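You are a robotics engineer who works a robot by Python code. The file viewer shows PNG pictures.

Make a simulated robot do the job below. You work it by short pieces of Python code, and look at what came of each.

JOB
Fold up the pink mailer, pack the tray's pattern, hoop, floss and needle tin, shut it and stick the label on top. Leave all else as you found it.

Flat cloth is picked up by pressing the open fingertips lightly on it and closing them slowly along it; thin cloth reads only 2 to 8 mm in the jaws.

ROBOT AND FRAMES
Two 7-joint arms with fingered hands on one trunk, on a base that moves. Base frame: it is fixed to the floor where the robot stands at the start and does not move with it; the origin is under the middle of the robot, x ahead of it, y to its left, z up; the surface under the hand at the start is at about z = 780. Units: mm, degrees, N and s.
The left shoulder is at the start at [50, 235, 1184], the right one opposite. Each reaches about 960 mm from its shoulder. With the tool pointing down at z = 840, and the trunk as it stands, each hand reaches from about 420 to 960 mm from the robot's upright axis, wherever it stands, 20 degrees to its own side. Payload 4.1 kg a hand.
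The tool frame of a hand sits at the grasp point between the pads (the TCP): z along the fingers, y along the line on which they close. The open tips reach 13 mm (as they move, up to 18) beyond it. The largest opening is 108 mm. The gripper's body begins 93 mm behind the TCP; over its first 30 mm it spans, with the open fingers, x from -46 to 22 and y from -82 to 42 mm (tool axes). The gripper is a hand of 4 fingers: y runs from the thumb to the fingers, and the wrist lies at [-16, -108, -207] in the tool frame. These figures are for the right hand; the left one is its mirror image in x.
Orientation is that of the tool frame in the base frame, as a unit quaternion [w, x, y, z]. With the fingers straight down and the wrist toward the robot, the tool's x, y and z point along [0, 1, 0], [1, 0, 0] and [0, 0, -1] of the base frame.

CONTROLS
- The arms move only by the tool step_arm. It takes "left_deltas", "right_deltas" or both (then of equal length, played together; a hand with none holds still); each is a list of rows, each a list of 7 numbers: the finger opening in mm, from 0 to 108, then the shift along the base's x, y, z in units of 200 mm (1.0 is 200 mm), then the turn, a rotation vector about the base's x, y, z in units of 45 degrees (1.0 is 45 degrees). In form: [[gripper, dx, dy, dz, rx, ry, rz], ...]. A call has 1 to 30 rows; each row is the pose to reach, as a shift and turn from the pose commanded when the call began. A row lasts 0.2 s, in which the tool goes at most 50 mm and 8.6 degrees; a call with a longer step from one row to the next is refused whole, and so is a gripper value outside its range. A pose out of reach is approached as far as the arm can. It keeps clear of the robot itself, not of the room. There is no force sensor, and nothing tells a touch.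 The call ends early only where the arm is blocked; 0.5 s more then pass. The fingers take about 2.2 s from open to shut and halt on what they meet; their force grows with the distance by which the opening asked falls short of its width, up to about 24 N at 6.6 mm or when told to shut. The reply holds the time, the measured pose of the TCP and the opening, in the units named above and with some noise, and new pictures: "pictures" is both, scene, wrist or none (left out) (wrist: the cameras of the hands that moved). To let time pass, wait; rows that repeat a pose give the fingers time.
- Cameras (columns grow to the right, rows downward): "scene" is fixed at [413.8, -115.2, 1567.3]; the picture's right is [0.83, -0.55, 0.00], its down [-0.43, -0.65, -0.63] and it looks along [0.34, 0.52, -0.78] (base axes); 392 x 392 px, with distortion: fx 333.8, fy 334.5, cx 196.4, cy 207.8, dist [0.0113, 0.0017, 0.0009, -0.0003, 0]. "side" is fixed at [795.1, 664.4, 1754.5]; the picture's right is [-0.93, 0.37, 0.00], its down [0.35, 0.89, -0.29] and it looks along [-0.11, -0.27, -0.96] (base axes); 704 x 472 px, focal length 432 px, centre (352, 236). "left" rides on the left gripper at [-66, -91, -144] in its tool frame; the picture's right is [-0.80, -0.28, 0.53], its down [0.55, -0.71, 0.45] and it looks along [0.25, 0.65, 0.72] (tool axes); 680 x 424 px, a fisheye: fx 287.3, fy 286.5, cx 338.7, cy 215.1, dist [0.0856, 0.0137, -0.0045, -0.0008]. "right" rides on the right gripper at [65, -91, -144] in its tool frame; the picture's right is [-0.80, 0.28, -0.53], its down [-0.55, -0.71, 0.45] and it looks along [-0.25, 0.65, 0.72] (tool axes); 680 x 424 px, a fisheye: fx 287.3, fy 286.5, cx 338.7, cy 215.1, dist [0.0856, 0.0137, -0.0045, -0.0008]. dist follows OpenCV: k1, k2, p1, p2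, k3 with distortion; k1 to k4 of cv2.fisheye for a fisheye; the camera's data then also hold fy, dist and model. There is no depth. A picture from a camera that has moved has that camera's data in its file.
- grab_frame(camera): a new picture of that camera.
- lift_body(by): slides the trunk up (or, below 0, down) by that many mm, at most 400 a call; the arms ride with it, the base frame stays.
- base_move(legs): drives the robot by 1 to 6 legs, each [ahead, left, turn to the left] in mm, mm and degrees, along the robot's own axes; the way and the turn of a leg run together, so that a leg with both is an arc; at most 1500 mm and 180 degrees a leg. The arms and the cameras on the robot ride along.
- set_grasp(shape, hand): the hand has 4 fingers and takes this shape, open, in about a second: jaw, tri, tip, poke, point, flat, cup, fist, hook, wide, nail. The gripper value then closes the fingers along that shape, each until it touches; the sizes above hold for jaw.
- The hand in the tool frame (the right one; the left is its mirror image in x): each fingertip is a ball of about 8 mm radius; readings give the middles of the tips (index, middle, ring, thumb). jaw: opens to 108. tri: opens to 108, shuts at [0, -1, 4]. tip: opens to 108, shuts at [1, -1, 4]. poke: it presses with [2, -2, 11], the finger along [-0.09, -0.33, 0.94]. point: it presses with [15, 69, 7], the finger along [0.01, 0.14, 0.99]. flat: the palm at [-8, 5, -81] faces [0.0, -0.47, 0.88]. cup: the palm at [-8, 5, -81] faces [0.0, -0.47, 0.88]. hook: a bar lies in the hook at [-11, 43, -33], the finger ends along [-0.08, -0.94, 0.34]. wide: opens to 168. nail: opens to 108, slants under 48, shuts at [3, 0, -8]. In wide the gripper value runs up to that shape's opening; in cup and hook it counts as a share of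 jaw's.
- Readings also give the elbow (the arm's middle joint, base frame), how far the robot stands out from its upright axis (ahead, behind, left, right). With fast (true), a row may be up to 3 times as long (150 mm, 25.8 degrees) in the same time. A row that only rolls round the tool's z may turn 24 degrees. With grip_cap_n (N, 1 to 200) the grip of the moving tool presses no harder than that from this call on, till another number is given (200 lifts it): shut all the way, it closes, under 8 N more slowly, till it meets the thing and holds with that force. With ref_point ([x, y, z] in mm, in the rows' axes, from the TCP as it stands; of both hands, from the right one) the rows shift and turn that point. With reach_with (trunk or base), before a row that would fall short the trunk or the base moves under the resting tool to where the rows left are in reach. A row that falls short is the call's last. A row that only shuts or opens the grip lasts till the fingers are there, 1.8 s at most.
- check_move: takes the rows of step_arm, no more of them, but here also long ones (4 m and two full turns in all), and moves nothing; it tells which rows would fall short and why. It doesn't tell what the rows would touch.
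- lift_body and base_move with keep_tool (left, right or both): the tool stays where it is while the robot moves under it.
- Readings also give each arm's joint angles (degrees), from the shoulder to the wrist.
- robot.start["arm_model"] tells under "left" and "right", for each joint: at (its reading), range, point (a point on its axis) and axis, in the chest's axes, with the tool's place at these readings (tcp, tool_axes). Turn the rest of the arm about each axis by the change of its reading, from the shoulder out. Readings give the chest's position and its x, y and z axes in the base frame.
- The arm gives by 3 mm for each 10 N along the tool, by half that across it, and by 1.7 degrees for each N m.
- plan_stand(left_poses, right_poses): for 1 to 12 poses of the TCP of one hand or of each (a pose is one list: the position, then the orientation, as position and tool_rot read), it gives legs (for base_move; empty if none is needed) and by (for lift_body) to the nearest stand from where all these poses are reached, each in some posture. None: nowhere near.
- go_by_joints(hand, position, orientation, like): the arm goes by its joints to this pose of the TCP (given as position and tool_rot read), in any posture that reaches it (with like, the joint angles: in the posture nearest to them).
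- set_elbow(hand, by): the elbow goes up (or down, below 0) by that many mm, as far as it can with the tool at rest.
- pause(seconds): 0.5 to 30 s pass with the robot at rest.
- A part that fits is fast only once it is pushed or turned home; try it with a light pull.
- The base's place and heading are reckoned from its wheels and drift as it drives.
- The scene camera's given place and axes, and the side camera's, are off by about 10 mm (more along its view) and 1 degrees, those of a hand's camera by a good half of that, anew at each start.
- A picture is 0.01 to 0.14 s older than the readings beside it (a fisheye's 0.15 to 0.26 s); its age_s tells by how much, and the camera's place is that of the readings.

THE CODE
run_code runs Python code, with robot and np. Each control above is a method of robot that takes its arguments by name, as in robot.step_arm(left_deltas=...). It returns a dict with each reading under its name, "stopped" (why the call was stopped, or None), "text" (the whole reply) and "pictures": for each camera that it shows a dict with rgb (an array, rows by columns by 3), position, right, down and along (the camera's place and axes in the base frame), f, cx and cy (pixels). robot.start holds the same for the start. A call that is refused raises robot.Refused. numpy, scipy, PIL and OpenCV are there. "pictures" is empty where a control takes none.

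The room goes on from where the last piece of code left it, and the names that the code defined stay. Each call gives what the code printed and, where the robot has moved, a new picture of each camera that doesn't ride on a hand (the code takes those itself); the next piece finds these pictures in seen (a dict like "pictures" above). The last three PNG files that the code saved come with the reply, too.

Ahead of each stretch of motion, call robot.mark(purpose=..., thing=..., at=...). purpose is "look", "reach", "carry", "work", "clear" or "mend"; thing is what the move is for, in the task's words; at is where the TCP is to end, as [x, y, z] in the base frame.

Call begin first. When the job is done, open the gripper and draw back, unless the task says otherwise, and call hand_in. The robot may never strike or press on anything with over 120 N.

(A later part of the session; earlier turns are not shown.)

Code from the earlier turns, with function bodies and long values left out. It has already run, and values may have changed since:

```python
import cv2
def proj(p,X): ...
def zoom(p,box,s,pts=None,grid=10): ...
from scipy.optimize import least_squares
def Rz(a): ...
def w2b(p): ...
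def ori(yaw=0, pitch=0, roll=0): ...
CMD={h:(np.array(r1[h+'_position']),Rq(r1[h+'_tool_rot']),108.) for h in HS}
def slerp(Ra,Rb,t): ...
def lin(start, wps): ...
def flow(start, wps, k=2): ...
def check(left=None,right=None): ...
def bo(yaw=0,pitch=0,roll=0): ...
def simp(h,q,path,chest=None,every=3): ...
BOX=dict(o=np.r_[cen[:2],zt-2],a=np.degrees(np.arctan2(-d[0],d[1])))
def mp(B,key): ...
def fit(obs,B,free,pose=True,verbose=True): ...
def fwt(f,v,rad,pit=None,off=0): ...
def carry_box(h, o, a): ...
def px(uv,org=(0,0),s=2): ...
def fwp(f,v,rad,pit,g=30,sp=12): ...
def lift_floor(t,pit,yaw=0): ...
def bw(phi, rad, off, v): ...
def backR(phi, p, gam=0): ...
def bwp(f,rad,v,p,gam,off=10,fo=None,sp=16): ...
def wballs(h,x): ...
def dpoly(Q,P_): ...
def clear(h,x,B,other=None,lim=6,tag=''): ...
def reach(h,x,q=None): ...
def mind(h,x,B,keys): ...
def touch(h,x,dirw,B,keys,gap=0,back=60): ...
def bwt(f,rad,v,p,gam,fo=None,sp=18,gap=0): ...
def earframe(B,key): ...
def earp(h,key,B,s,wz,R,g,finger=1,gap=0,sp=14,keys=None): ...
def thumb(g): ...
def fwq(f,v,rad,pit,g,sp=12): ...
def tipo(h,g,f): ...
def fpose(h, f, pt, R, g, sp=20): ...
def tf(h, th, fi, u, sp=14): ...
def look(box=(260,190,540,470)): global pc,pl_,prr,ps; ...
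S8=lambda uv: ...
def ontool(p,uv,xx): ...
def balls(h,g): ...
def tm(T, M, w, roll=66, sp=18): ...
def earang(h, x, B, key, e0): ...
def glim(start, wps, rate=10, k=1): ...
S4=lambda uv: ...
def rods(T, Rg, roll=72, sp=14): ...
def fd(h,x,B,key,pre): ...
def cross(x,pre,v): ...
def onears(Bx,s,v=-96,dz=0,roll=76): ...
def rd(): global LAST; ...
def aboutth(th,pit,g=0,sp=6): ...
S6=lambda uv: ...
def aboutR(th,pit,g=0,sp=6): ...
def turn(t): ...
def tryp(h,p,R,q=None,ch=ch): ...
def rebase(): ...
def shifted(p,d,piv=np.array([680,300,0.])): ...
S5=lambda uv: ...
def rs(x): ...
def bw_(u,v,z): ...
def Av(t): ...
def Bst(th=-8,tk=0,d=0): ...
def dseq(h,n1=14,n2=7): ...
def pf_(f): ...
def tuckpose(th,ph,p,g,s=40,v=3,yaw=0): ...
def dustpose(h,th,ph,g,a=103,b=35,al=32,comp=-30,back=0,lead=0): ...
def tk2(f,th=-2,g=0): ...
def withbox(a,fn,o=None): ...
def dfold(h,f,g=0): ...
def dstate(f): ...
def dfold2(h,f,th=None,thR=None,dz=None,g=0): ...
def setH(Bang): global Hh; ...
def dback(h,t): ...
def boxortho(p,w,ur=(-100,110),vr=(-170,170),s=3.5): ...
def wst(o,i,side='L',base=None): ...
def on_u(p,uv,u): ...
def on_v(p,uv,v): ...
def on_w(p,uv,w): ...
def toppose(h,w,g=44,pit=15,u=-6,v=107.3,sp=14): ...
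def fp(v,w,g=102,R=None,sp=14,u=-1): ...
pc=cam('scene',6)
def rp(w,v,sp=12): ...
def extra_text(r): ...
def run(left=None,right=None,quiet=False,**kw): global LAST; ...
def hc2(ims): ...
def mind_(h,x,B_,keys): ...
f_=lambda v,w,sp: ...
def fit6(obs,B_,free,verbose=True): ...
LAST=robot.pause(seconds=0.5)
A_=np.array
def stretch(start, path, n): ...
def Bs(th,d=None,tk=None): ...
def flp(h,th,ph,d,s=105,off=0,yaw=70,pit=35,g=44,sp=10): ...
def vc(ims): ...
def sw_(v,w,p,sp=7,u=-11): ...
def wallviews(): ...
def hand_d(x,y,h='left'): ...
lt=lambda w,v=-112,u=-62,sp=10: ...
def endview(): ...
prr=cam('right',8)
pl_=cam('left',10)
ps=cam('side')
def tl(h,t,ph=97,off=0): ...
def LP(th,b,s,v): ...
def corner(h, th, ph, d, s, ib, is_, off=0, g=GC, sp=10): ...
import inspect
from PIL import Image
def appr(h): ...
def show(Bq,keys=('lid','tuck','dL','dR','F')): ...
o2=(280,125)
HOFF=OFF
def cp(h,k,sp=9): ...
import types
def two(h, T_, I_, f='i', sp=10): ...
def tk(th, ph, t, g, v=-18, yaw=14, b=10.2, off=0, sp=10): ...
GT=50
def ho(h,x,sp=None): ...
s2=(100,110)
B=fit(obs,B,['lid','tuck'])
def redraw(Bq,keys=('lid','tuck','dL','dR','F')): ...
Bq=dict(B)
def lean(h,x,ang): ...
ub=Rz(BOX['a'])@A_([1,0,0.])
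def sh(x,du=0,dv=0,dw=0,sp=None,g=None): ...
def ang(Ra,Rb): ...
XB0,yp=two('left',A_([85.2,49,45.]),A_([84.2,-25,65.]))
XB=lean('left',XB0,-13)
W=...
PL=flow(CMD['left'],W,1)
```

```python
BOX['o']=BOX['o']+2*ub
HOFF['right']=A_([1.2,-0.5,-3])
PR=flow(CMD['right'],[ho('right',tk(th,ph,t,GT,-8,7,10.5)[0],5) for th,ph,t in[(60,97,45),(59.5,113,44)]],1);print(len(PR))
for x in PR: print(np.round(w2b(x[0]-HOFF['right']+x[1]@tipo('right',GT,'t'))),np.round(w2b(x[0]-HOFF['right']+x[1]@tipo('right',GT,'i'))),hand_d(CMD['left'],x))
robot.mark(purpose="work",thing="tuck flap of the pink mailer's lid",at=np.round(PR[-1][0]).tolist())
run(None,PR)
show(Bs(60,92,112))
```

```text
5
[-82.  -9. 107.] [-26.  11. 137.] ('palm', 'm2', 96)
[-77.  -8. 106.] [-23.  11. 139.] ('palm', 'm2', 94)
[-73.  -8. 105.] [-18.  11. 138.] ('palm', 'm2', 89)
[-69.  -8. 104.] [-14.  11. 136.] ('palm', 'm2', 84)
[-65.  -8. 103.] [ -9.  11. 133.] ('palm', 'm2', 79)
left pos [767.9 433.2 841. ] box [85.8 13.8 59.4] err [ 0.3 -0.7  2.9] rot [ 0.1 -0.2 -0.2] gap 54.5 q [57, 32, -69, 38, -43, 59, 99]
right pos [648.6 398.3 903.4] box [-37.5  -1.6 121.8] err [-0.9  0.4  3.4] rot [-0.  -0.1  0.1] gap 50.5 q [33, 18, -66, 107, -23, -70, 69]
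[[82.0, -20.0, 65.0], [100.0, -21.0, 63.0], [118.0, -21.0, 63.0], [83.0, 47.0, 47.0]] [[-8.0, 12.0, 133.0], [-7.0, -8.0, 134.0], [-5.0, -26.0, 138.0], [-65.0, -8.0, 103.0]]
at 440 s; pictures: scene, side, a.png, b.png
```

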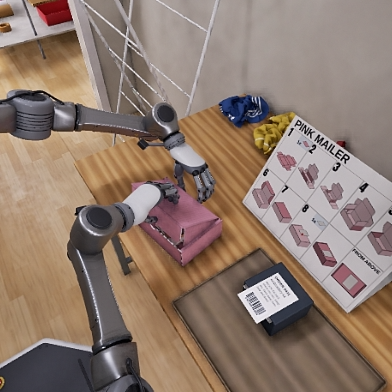

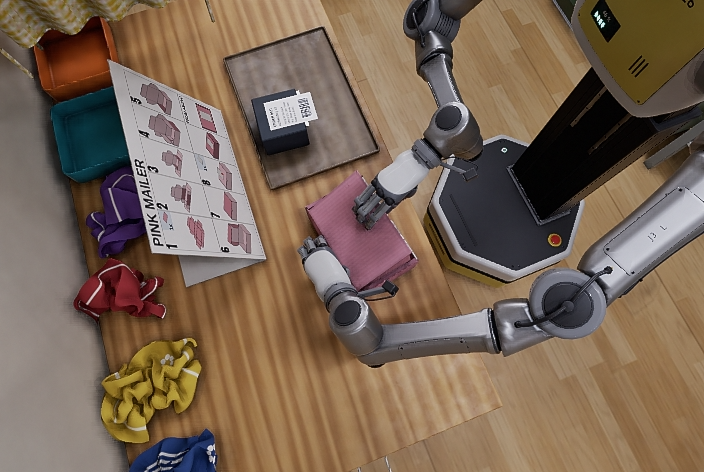

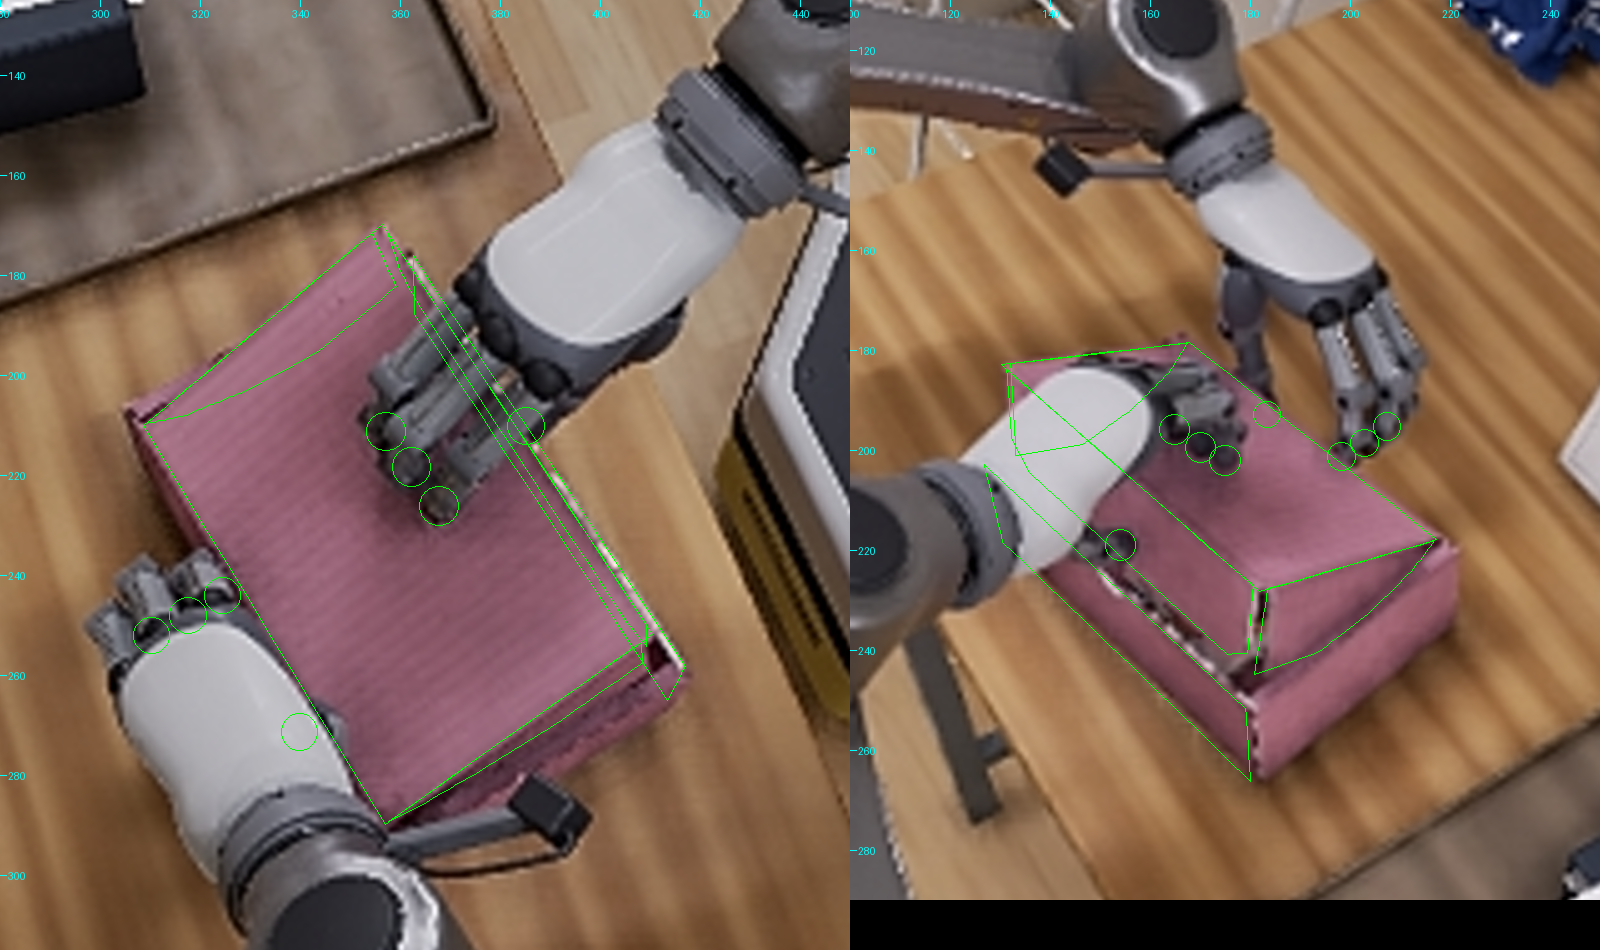

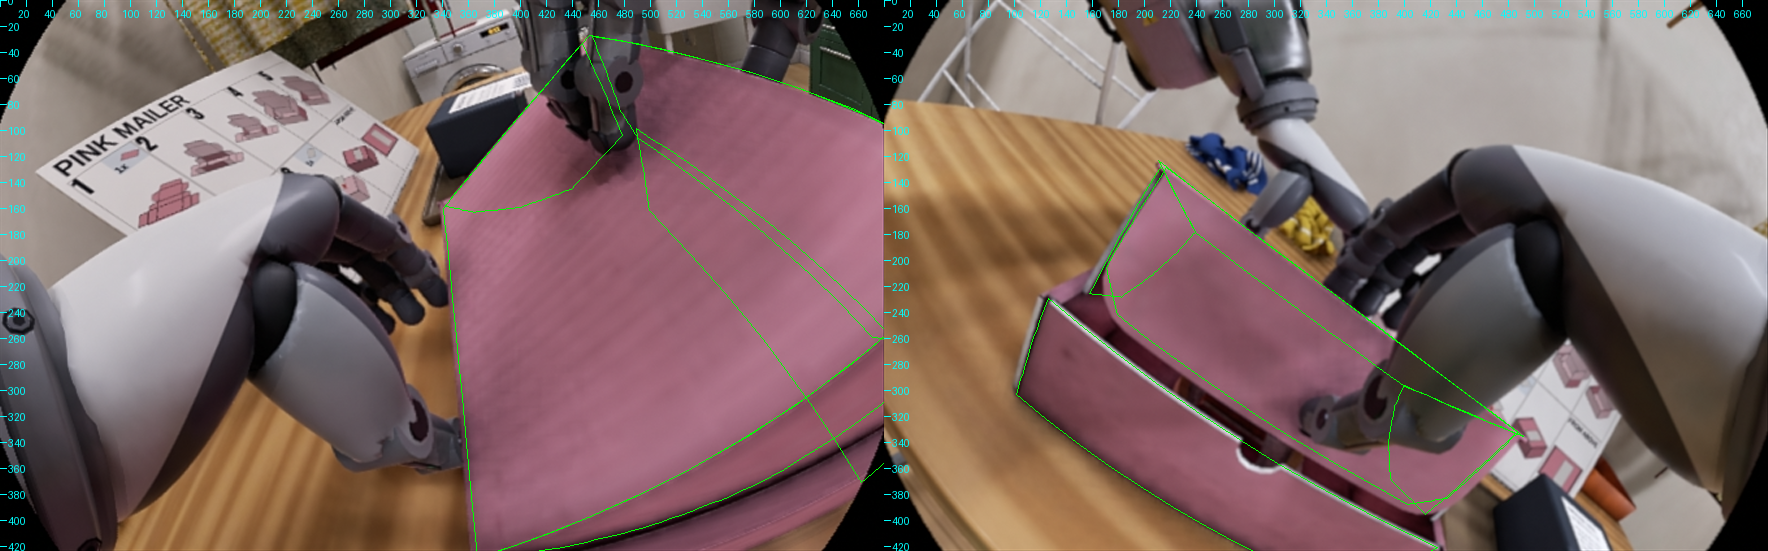

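```python
ks=[(64,111,43),(69,107,40)]
for th,ph,t in ks:
    x,inf=tk(th,ph,t,GT,-8,7,9.2);print(inf);clear('right',x,Bs(th,90,ph),CMD['left'],lim=8)
PR=flow(CMD['right'],[ho('right',tk(th,ph,t,GT,-8,7,9.2)[0],6) for th,ph,t in ks],1);print(len(PR))
robot.mark(purpose="work",thing="lid of the pink mailer",at=np.round(PR[-1][0]).tolist())
run(None,PR)
show(Bs(69,90,105))
```

```text
(30, 's', 101, [-68.0, -8.0, 93.0], [-13.0, 11.0, 125.0])
 lid:itip 0; tuck:ttip 0
(31, 's', 102, [-72.0, -8.0, 85.0], [-18.0, 11.0, 117.0])
 F:ttip 3; lid:itip 0; tuck:ttip -0
4
left pos [767.9 432.6 841. ] box [85.7 13.3 59.4] err [ 0.3 -1.3  2.9] rot [ 0.1 -0.2 -0.2] gap 57.2 q [57, 31, -69, 38, -43, 59, 98]
right pos [639.5 397.2 885.3] box [-46.7  -1.2 103.7] err [-1.9  0.7  2.5] rot [ 0.1 -0.2 -0. ] gap 50.0 q [30, 19, -67, 105, -28, -67, 73]
[[82.0, -23.0, 67.0], [100.0, -23.0, 62.0], [118.0, -22.0, 63.0], [82.0, 46.0, 48.0]] [[-18.0, 12.0, 118.0], [-16.0, -8.0, 117.0], [-15.0, -26.0, 121.0], [-72.0, -7.0, 84.0]]
at 441 s; pictures: scene, side, a.png, b.png
```

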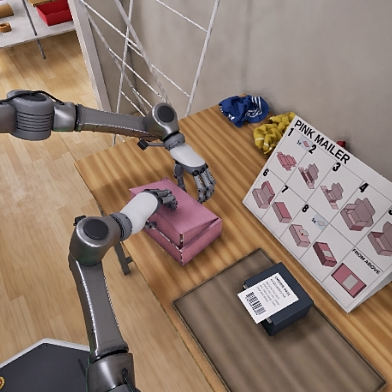

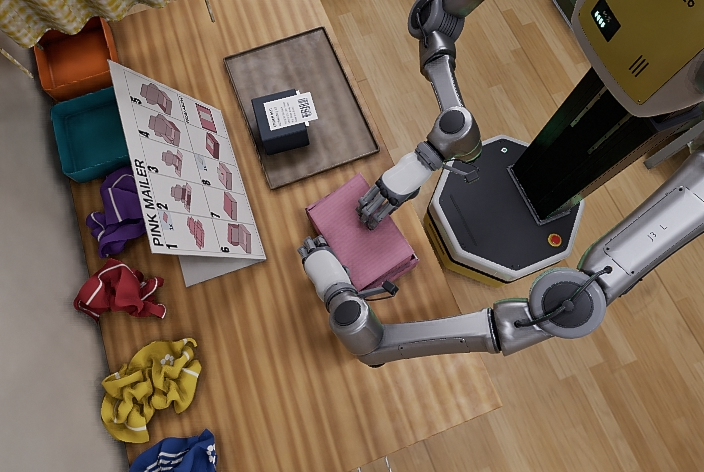

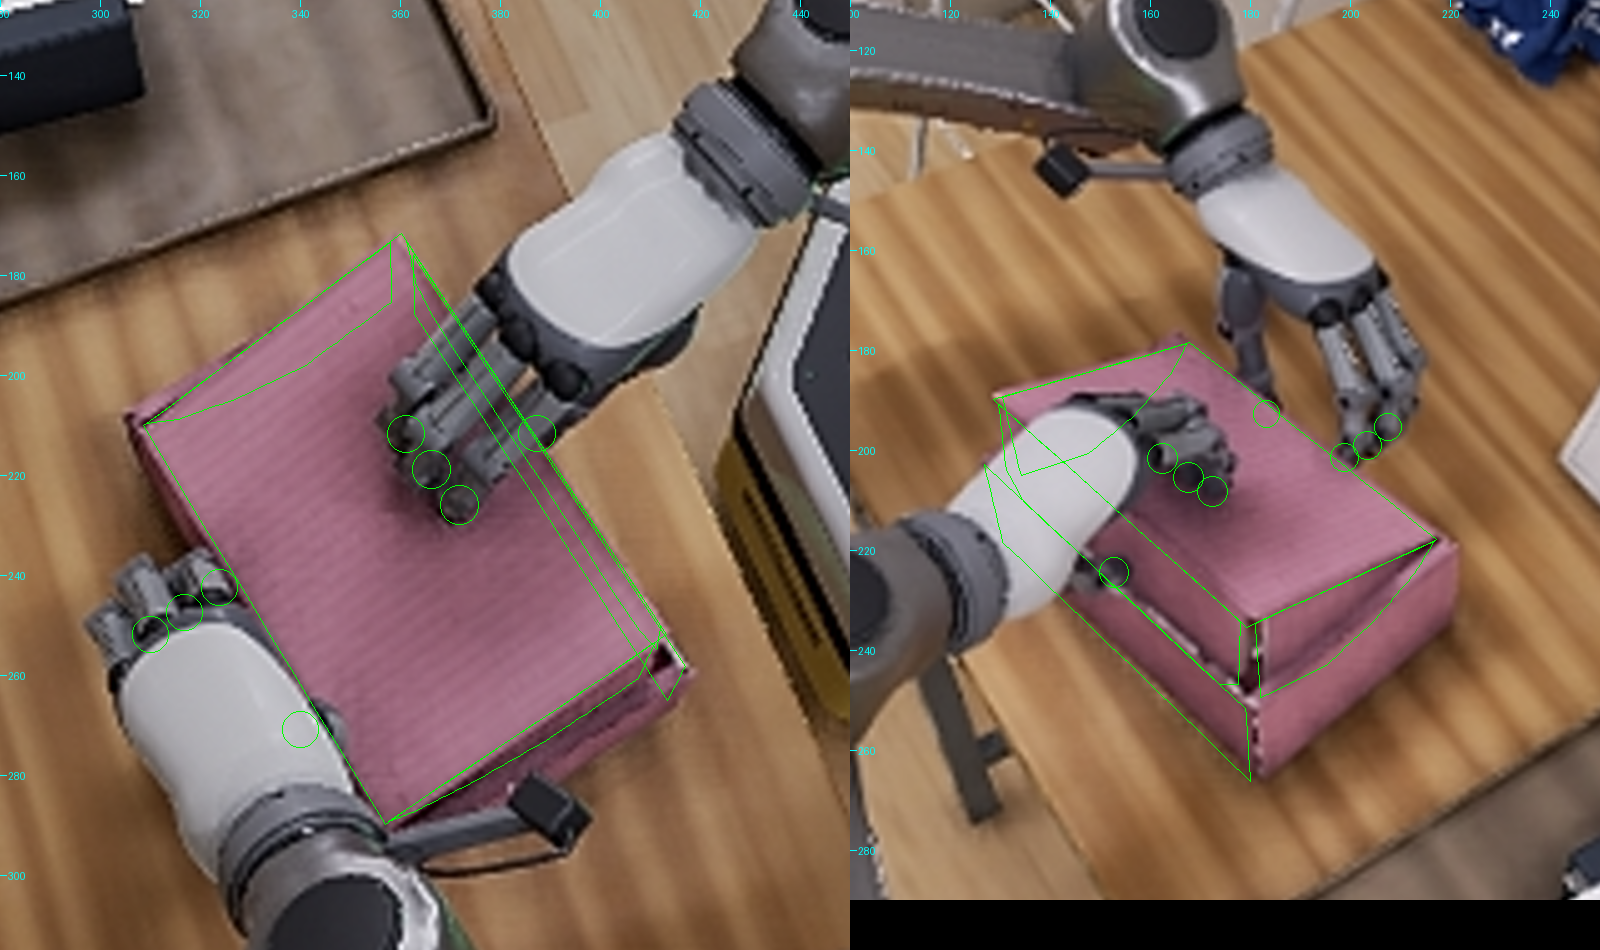

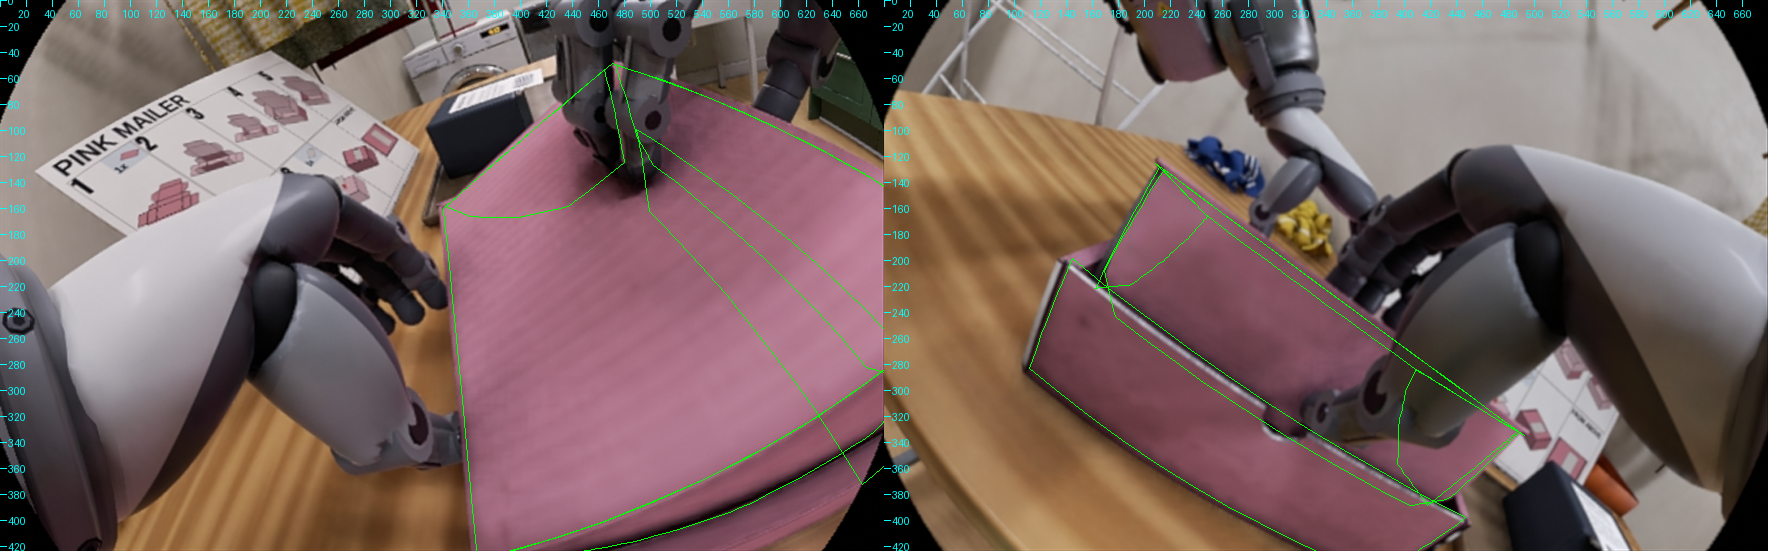

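```python
ks=[(72,9.2,105,22),(80,9.2,108,16),(87,9.2,110,14),(90,6.4,110,14)]
W=[ho('right',fpose('right','i',LP(th,b,s,11),bo(7,pt),GT,sp)) for (th,b,s,pt),sp in zip(ks,(6,7,6,3.5))]
for (th,b,s,pt),x in zip(ks,W): clear('right',x,Bs(th,90,180-th-4),CMD['left'],lim=8,tag=str(np.round(w2b(x[0]+x[1]@tipo('right',GT,'t')))))
PR=flow(CMD['right'],W,1);print(len(PR))
robot.mark(purpose="work",thing="lid of the pink mailer",at=np.round(PR[-1][0]).tolist())
run(None,PR)
show(Bs(90,90,90))
```

```text
[-81.  -9.  87.] F:ttip 8; lid:itip -3; tuck:ttip 7
[-91.  -9.  80.] lid:itip -3
[-96. -10.  69.] lid:itip -3
[-97. -10.  61.] lid:itip -6
10
left pos [767.8 432.9 840.6] box [85.7 13.6 59. ] err [ 0.2 -1.   2.5] rot [-0.  -0.2 -0.1] gap 60.0 q [57, 32, -69, 38, -43, 59, 99]
right pos [619.7 393.9 856.1] box [-66.8  -1.3  74.5] err [-1.2  1.   2.8] rot [ 0.1 -0.5  0.1] gap 51.1 q [33, 17, -66, 108, -9, -77, 65]
[[82.0, -24.0, 66.0], [100.0, -23.0, 62.0], [118.0, -21.0, 62.0], [83.0, 49.0, 47.0]] [[-36.0, 12.0, 79.0], [-34.0, -7.0, 79.0], [-31.0, -25.0, 83.0], [-97.0, -8.0, 63.0]]
at 443 s; pictures: scene, side, a.png, b.png
```

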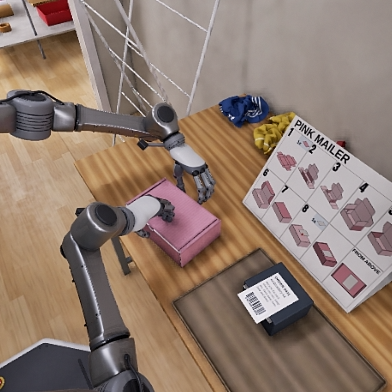

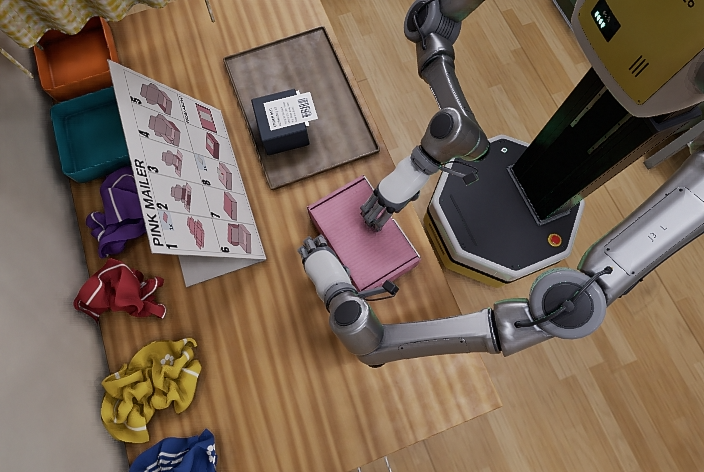

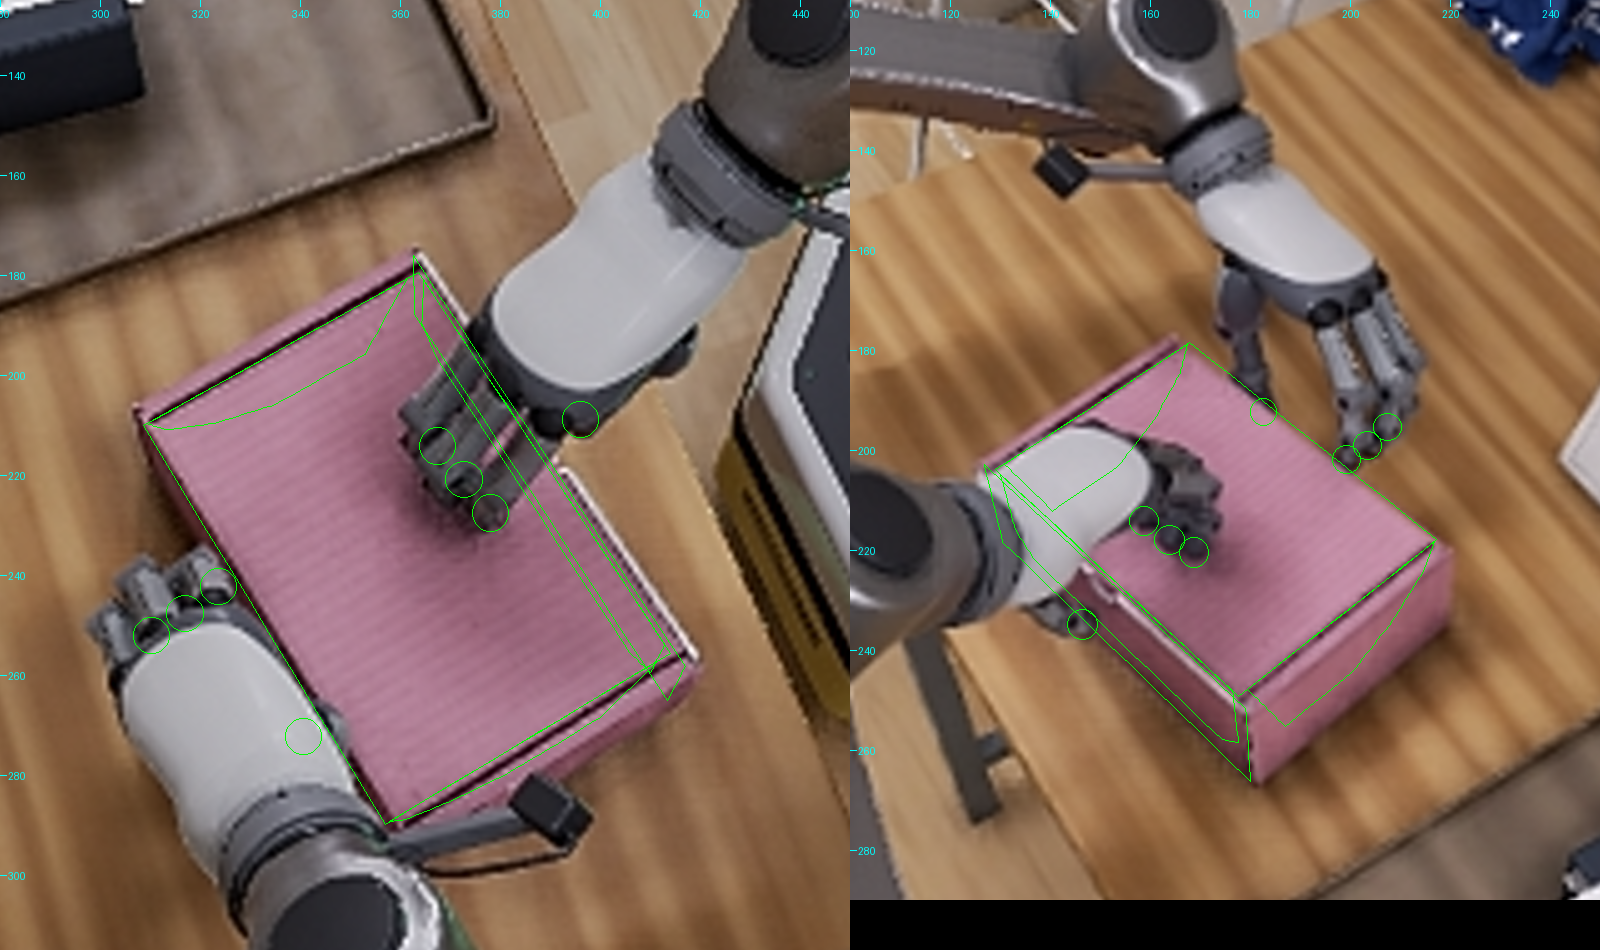

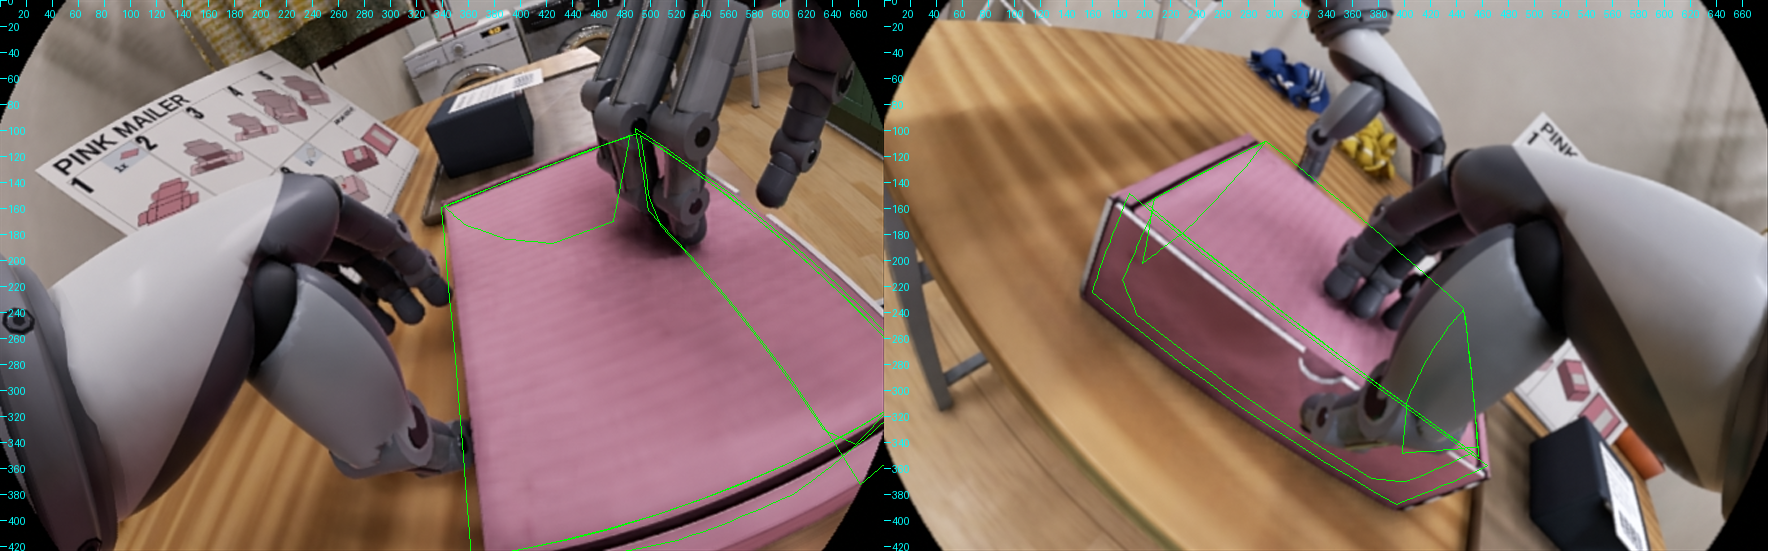

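```python
print(LAST['text'][:600])
hc2([zoom(ps,(240,75,330,165),9),zoom(pc,(225,250,325,350),8)]).save('a.png')
hc2([zoom(pl_,(320,30,440,150),7),zoom(prr,(500,300,620,424),7)]).save('b.png')
hc2([zoom(ps,(170,90,250,200),8),zoom(pc,(270,200,392,315),8)]).save('c.png')
```

```text
time_s: 443.3
left_position: [767.8, 432.9, 840.6]
left_tool_rot: [0.137, 0.976, 0.144, -0.088]
left_finger_gap: 60.0
left_shape: jaw
left_fingertips: [[-9.0, 37.5, 4.2], [10.0, 37.5, 4.6], [27.2, 39.1, 0.3], [3.3, -37.6, 2.2]]
left_joint angles: [57.1, 31.5, -68.7, 38.3, -43.3, 58.7, 98.6]
left_elbow: [465.6, 690.6, 1097.7]
right_position: [619.7, 393.9, 856.1]
right_tool_rot: [0.076, 0.595, 0.794, 0.101]
right_finger_gap: 51.1
right_shape: wide
right_fingertips: [[9.5, 32.7, 3.4], [-9.8, 31.9, 3.9], [-28.3, 33.1, 0.2], [-3.3, -32.7, 3.0]]
right_joint angles: [32.8, 17.2, -65.8, 107.6, -9.2,
at 443 s; pictures: a.png, b.png, c.png
```

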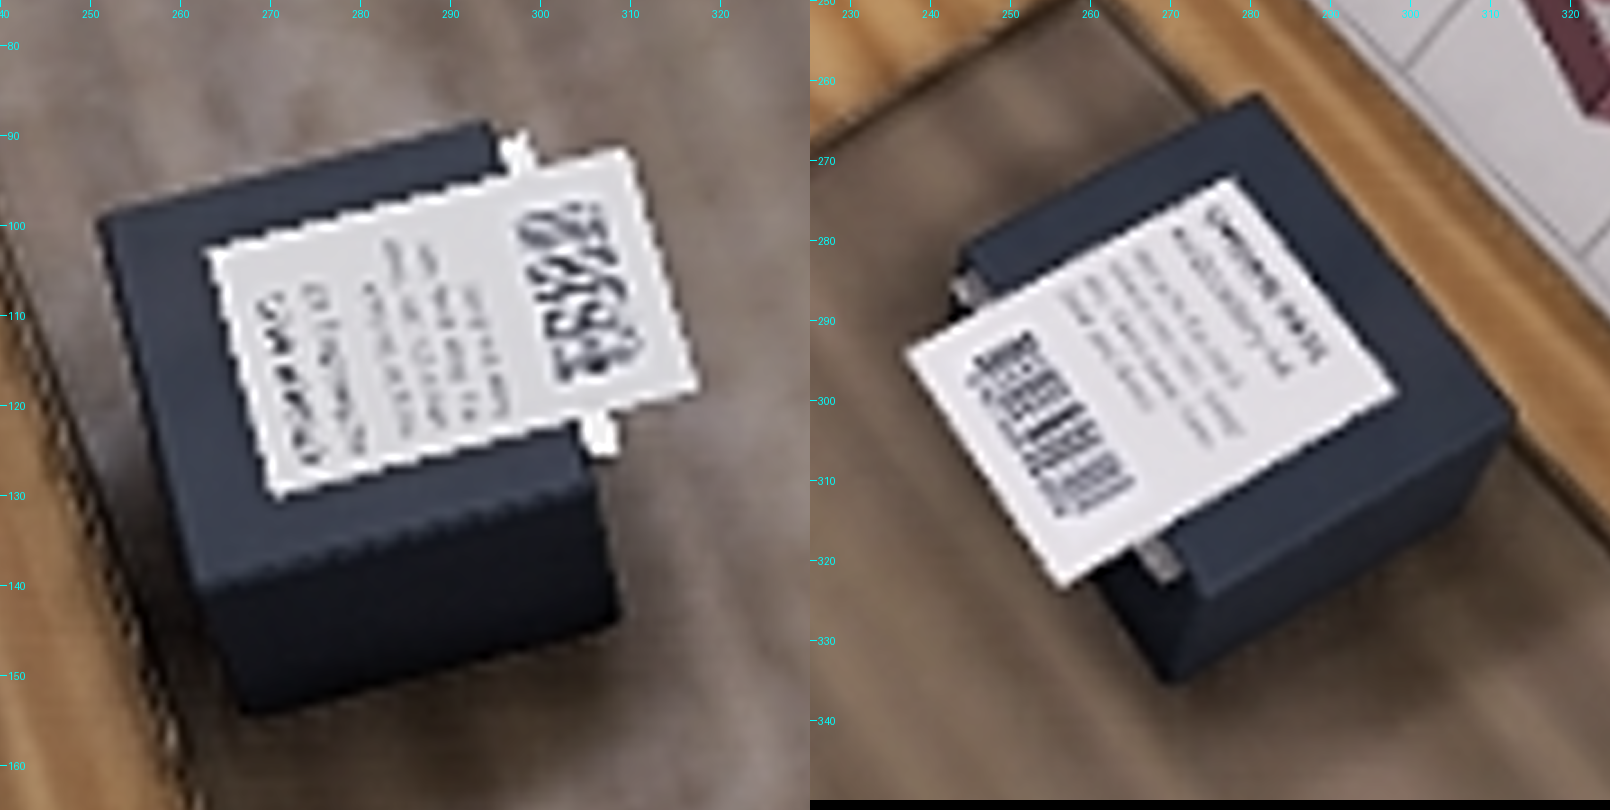

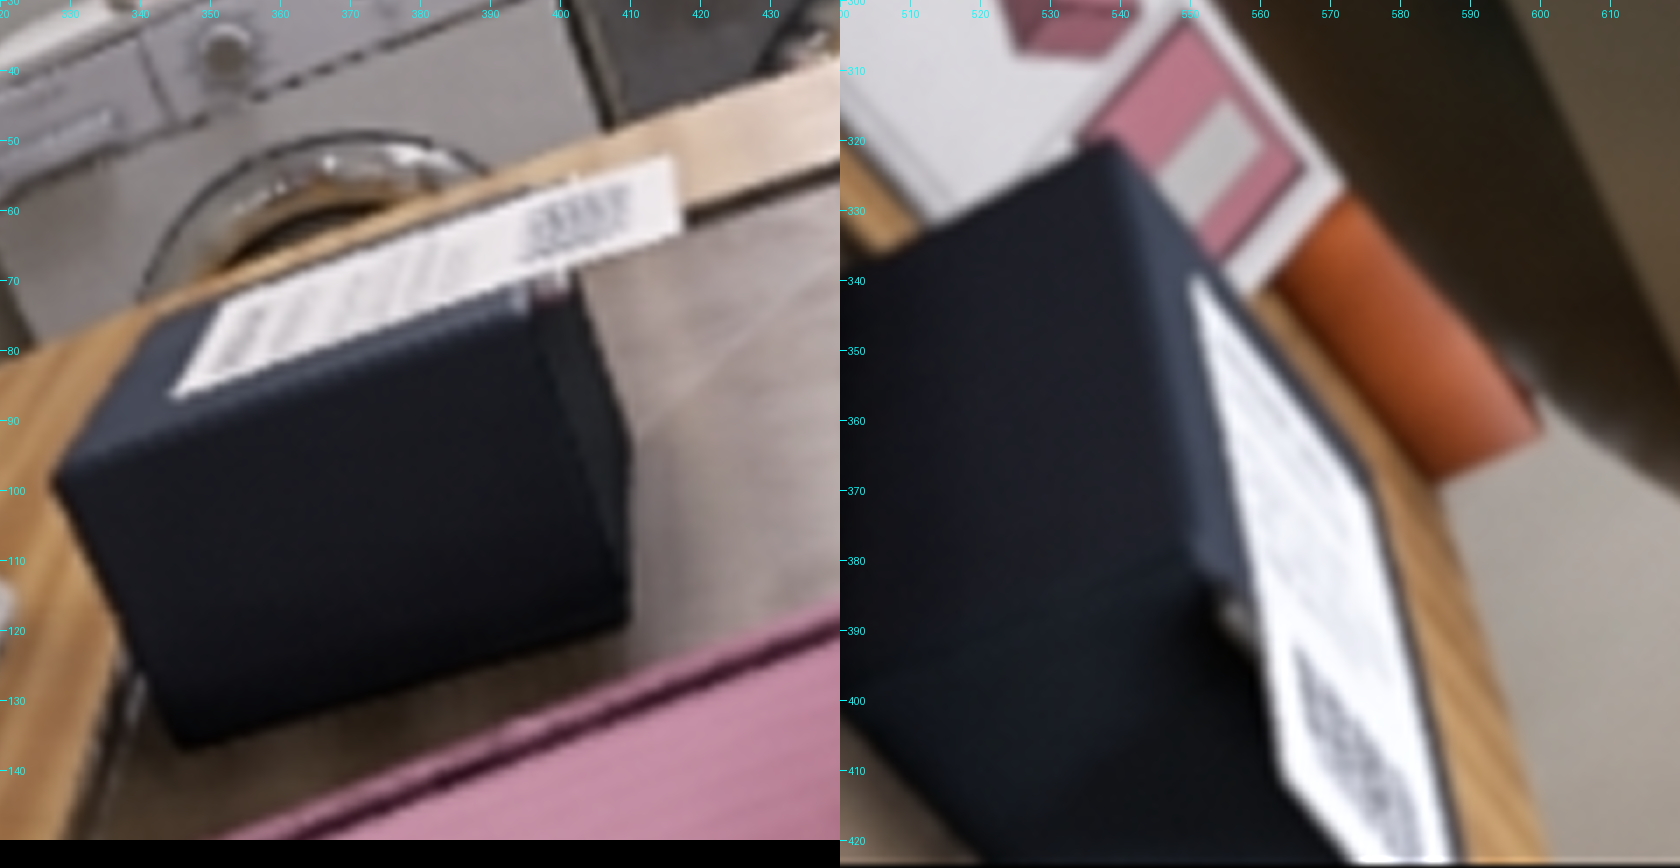

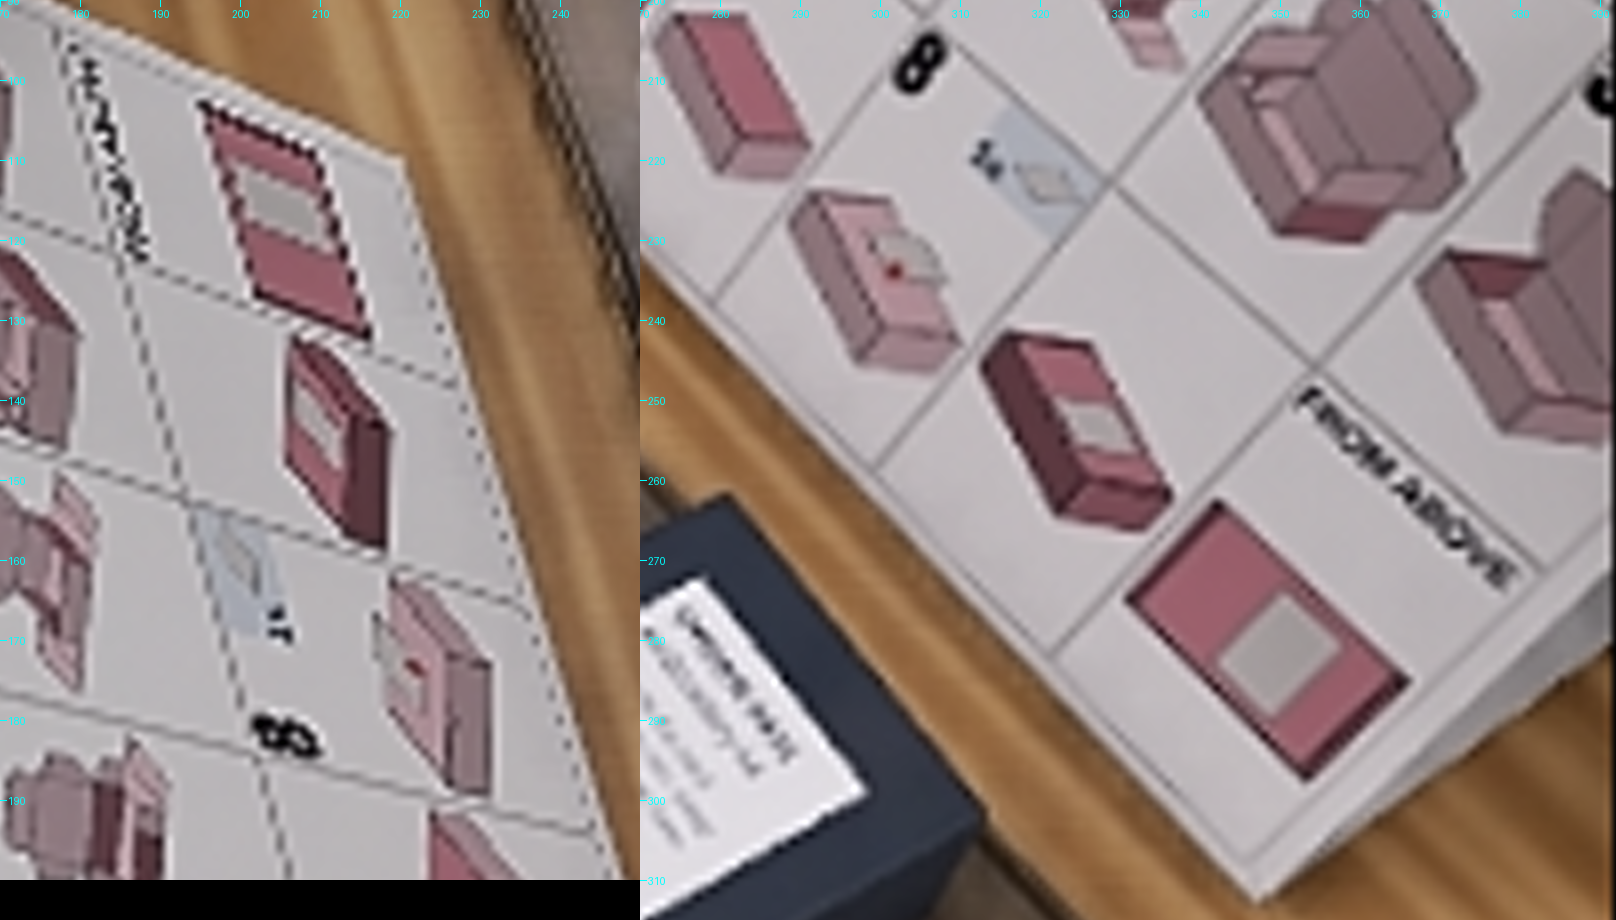

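```python
src=np.float32([px((a-640,b),(270,200),8) for a,b in[(1217,499),(1410,681),(1308,783),(1126,600)]])
dst=np.float32([[50,50],[50+232*3,50],[50+232*3,50+150*3],[50,50+150*3]])
Hm=cv2.getPerspectiveTransform(src,dst)
im1=Image.fromarray(cv2.warpPerspective(pc['rgb'],Hm,(800,550),flags=cv2.INTER_CUBIC))
lc=np.float32([px((a-640,b),(270,200),8) for a,b in[(1283,590),(1342,647),(1274,714),(1217,657)]])
t_=cv2.perspectiveTransform(lc[None],Hm)[0];print('label v,u',np.c_[116-(t_[:,0]-50)/3,75-(t_[:,1]-50)/3])
src=np.float32([px((a,b),(170,90),8) for a,b in[(253,297),(198,100),(318,153),(373,342)]])
Hm2=cv2.getPerspectiveTransform(src,dst);im2=Image.fromarray(cv2.warpPerspective(ps['rgb'],Hm2,(800,550),flags=cv2.INTER_CUBIC))
hc2([im1,im2]).save('a.png')
def tri_(obs):
    s_=least_squares(lambda X:np.concatenate([(proj(p,X)-uv)*np.linalg.norm(X-p['position'])/p['f'] for p,uv in obs]),[720,60,860]);return s_.x,s_.fun
S=lambda a,b:(ps,px((a,b),(240,75),9));C=lambda a,b:(pc,px((a-810,b),(225,250),8));L_=lambda a,b:(pl_,px((a,b),(320,30),7));R_=lambda a,b:(prr,px((a-840,b),(500,300),7))
for nm_,o in dict(FL=[S(701,389),C(904,352),L_(684,232),R_(1281,787)],FR=[S(625,145),C(1062,590),L_(672,153)],BL=[S(274,501),C(1232,175),L_(170,401),R_(1190,275)],BR=[S(205,251),C(1400,392),L_(228,297),R_(1368,497)],
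                barL=[S(620,456),C(952,287),L_(568,288)],barR=[S(527,133),C(1166,582)]).items():
    X,r_=tri_(o);print(nm_,np.round(X,1),np.round(r_,1), 'side+scene',np.round(tri_(o[:2])[0],1))
```

```text
label v,u [[ 16.   53. ]
 [-55.4  52.4]
 [-53.6 -48.4]
 [ 17.9 -48.2]]
FL [675.  107.6 859.3] [ 0.4  0.5 -1.9  3.9 -0.1  0.9  1.4 -3.6] side+scene [676.6 108.8 863.3]
FR [668.8  31.5 861.4] [-0.1  0.8 -1.5  1.5 -1.9 -0.7] side+scene [669.3  31.7 863.4]
BL [790.3  96.4 860.3] [ 0.1 -0.2 -1.6  3.3 -0.9  0.5  0.6 -2.7] side+scene [791.4  97.7 863.2]
BR [782.3  19.4 861.4] [ 1.3 -0.2 -1.1  3.2 -1.5  0.8  0.7 -2.6] side+scene [783.8  20.6 863.9]
barL [701.7 117.5 859.5] [ 0.1 -0.2 -1.   0.6 -1.2  0.1] side+scene [702.3 117.6 859.7]
barR [693.   17.9 863.5] [-1.5 -0.3 -1.5  0.4] side+scene [693.   17.9 863.5]
at 443 s; pictures: a.png
```

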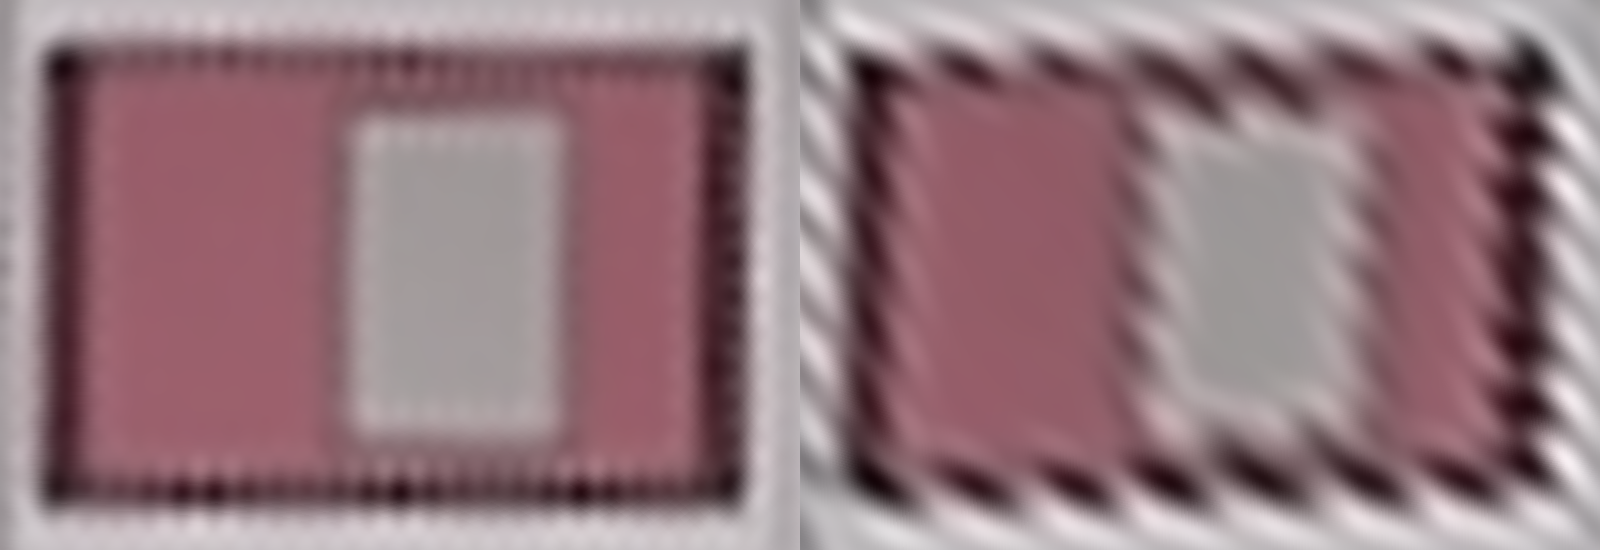

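```python
obs=[(ps,('F',1),px((417,251),o2,5)),(ps,('F',2),px((697,657),o2,5)),(pc,('F',1),px((1243-850,708),s2,5)),(pc,('F',0),px((1255-850,786),s2,5)),(prr,('F',2),A_([1115-884,200])/1.3),(prr,('F',3),A_([1083-884,294])/1.3),(ps,('lid',0),px((148,422),o2,5)),(pl_,('lid',0),A_([446,207])/1.3)]
B.update(lid=90.5,tuck=88,dL=89,dR=89);B=fit(obs,B,[])
LY=-5.6;LF=A_([672.3,69.8,861.]);ld=Rz(LY)@A_([1,0,0.]);ll=Rz(LY)@A_([0,1,0.])
RLb=ori(LY,70)
def lab(din,g,dz=0,sp=20):
    # pose for which the shut pinch's middle is din mm in from the label's front edge
    mid=(tipo('right',0,'t')+(tipo('right',0,'i')+tipo('right',0,'m'))/2)/2
    return (LF+din*ld+[0,0,dz]-RLb@mid,RLb,g,sp)
print({f:np.round(tipo('right',0,f),1) for f in 'imrt'})
x=lab(15,0);print({f:np.round(x[0]+x[1]@tipo('right',0,f)-LF,1) for f in 'imrt'})
c=CMD['right']
W=[(c[0]+[-3,-4,22],ori(15,16),48,14),(A_([610,300,905.]),ori(10,34),46,40),(A_([612,150,888.]),ori(0,60),44,45),(A_([622,84,866.]),RLb,44,30),lab(-30,44,0,16)]
PR=flow(c,W,2);print(len(PR))
for i,x in enumerate(PR): clear('right',x,B,CMD['left'],lim=25,tag=str(i)+str(np.round(x[0])))
FR=PR+lin(PR[-1],[lab(15,44,0,15)])
clear('right',FR[-1],B,lim=40)
check(None,FR);q=simp('right',np.array(LAST['right_joint angles']),FR)
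```

```text
{'o': array([680.9, 405.7, 781.6]), 'a': np.float64(10.189516416946343)} {'F': 91.4, 'B': 90.0, 'eFL': 90.0, 'eFR': 85.8, 'eBL': 90.0, 'lid': 90.5, 'oL': 90.0, 'iL': 180.0, 'eBR': 84.2, 'oR': 90.0, 'iR': 180.0, 'tuck': 88.0, 'dL': 89.0, 'dR': 89.0} 
res [ 0.1  0.5 -0.1  0.3 -0.1  2.3 -3.7 -0.6  2.6 -0.1  1.3  3.1  1.2  2.1 -0.6  0.5]
{'i': array([9., 8., 4.]), 'm': array([-10.,   8.,   4.]), 'r': array([-28.,   8.,   0.]), 't': array([ 1., -9.,  3.])}
{'i': array([19.1,  6.9,  7.8]), 'm': array([ 17.3, -12. ,   7.8]), 'r': array([ 11.8, -29.5,   9.2]), 't': array([11.6, -0.4, -7.8])}
14
0[619. 389. 864.] F:ttip 12; lid:mtip 6; tuck:ttip 15
1[617. 379. 875.] F:ttip 17; lid:mtip 18; tuck:ttip 20
2[615. 358. 885.] F:ttip 24
3[613. 329. 894.] 
4[611. 297. 900.] 
5[611. 262. 900.] 
6[611. 225. 896.] 
7[612. 188. 892.] 
8[613. 156. 887.] 
9[616. 129. 880.] 
10[619. 107. 874.] 
11[624.  90. 868.] 
12[631.  79. 865.] 
13[639.  73. 863.] 
 TABLE:camera 24
17 rows: every row is in reach
right fingertips at the last pose, as now bent (base frame): [[698.0, 77.0, 894.0], [696.0, 58.0, 893.0], [691.0, 40.0, 896.0], [674.0, 67.0, 832.0]]
0 [32, 17, -65, 108, -9, -78, 64] e0.000 mg 36 elbow [353.6  27.9 947. ]
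3 [24, 24, -63, 116, -26, -73, 68] e0.000 mg 28 elbow [303.2 -22.  930.7]
6 [9, 32, -55, 113, -57, -56, 85] e0.000 mg 31 elbow [205.3 -86.2 923.1]
9 [2, 38, -47, 100, -88, -53, 119] e0.000 mg 44 elbow [ 162.7 -122.   937.6]
12 [5, 41, -48, 91, -95, -61, 132] e0.000 mg 40 elbow [ 179.3 -135.2  949.4]
15 [10, 41, -50, 86, -93, -61, 134] e0.000 mg 38 elbow [ 211.4 -133.8  955.5]
16 [12, 40, -50, 83, -92, -60, 135] e0.000 mg 37 elbow [ 223.4 -131.   957. ]
at 443 s; pictures: scene, side
```

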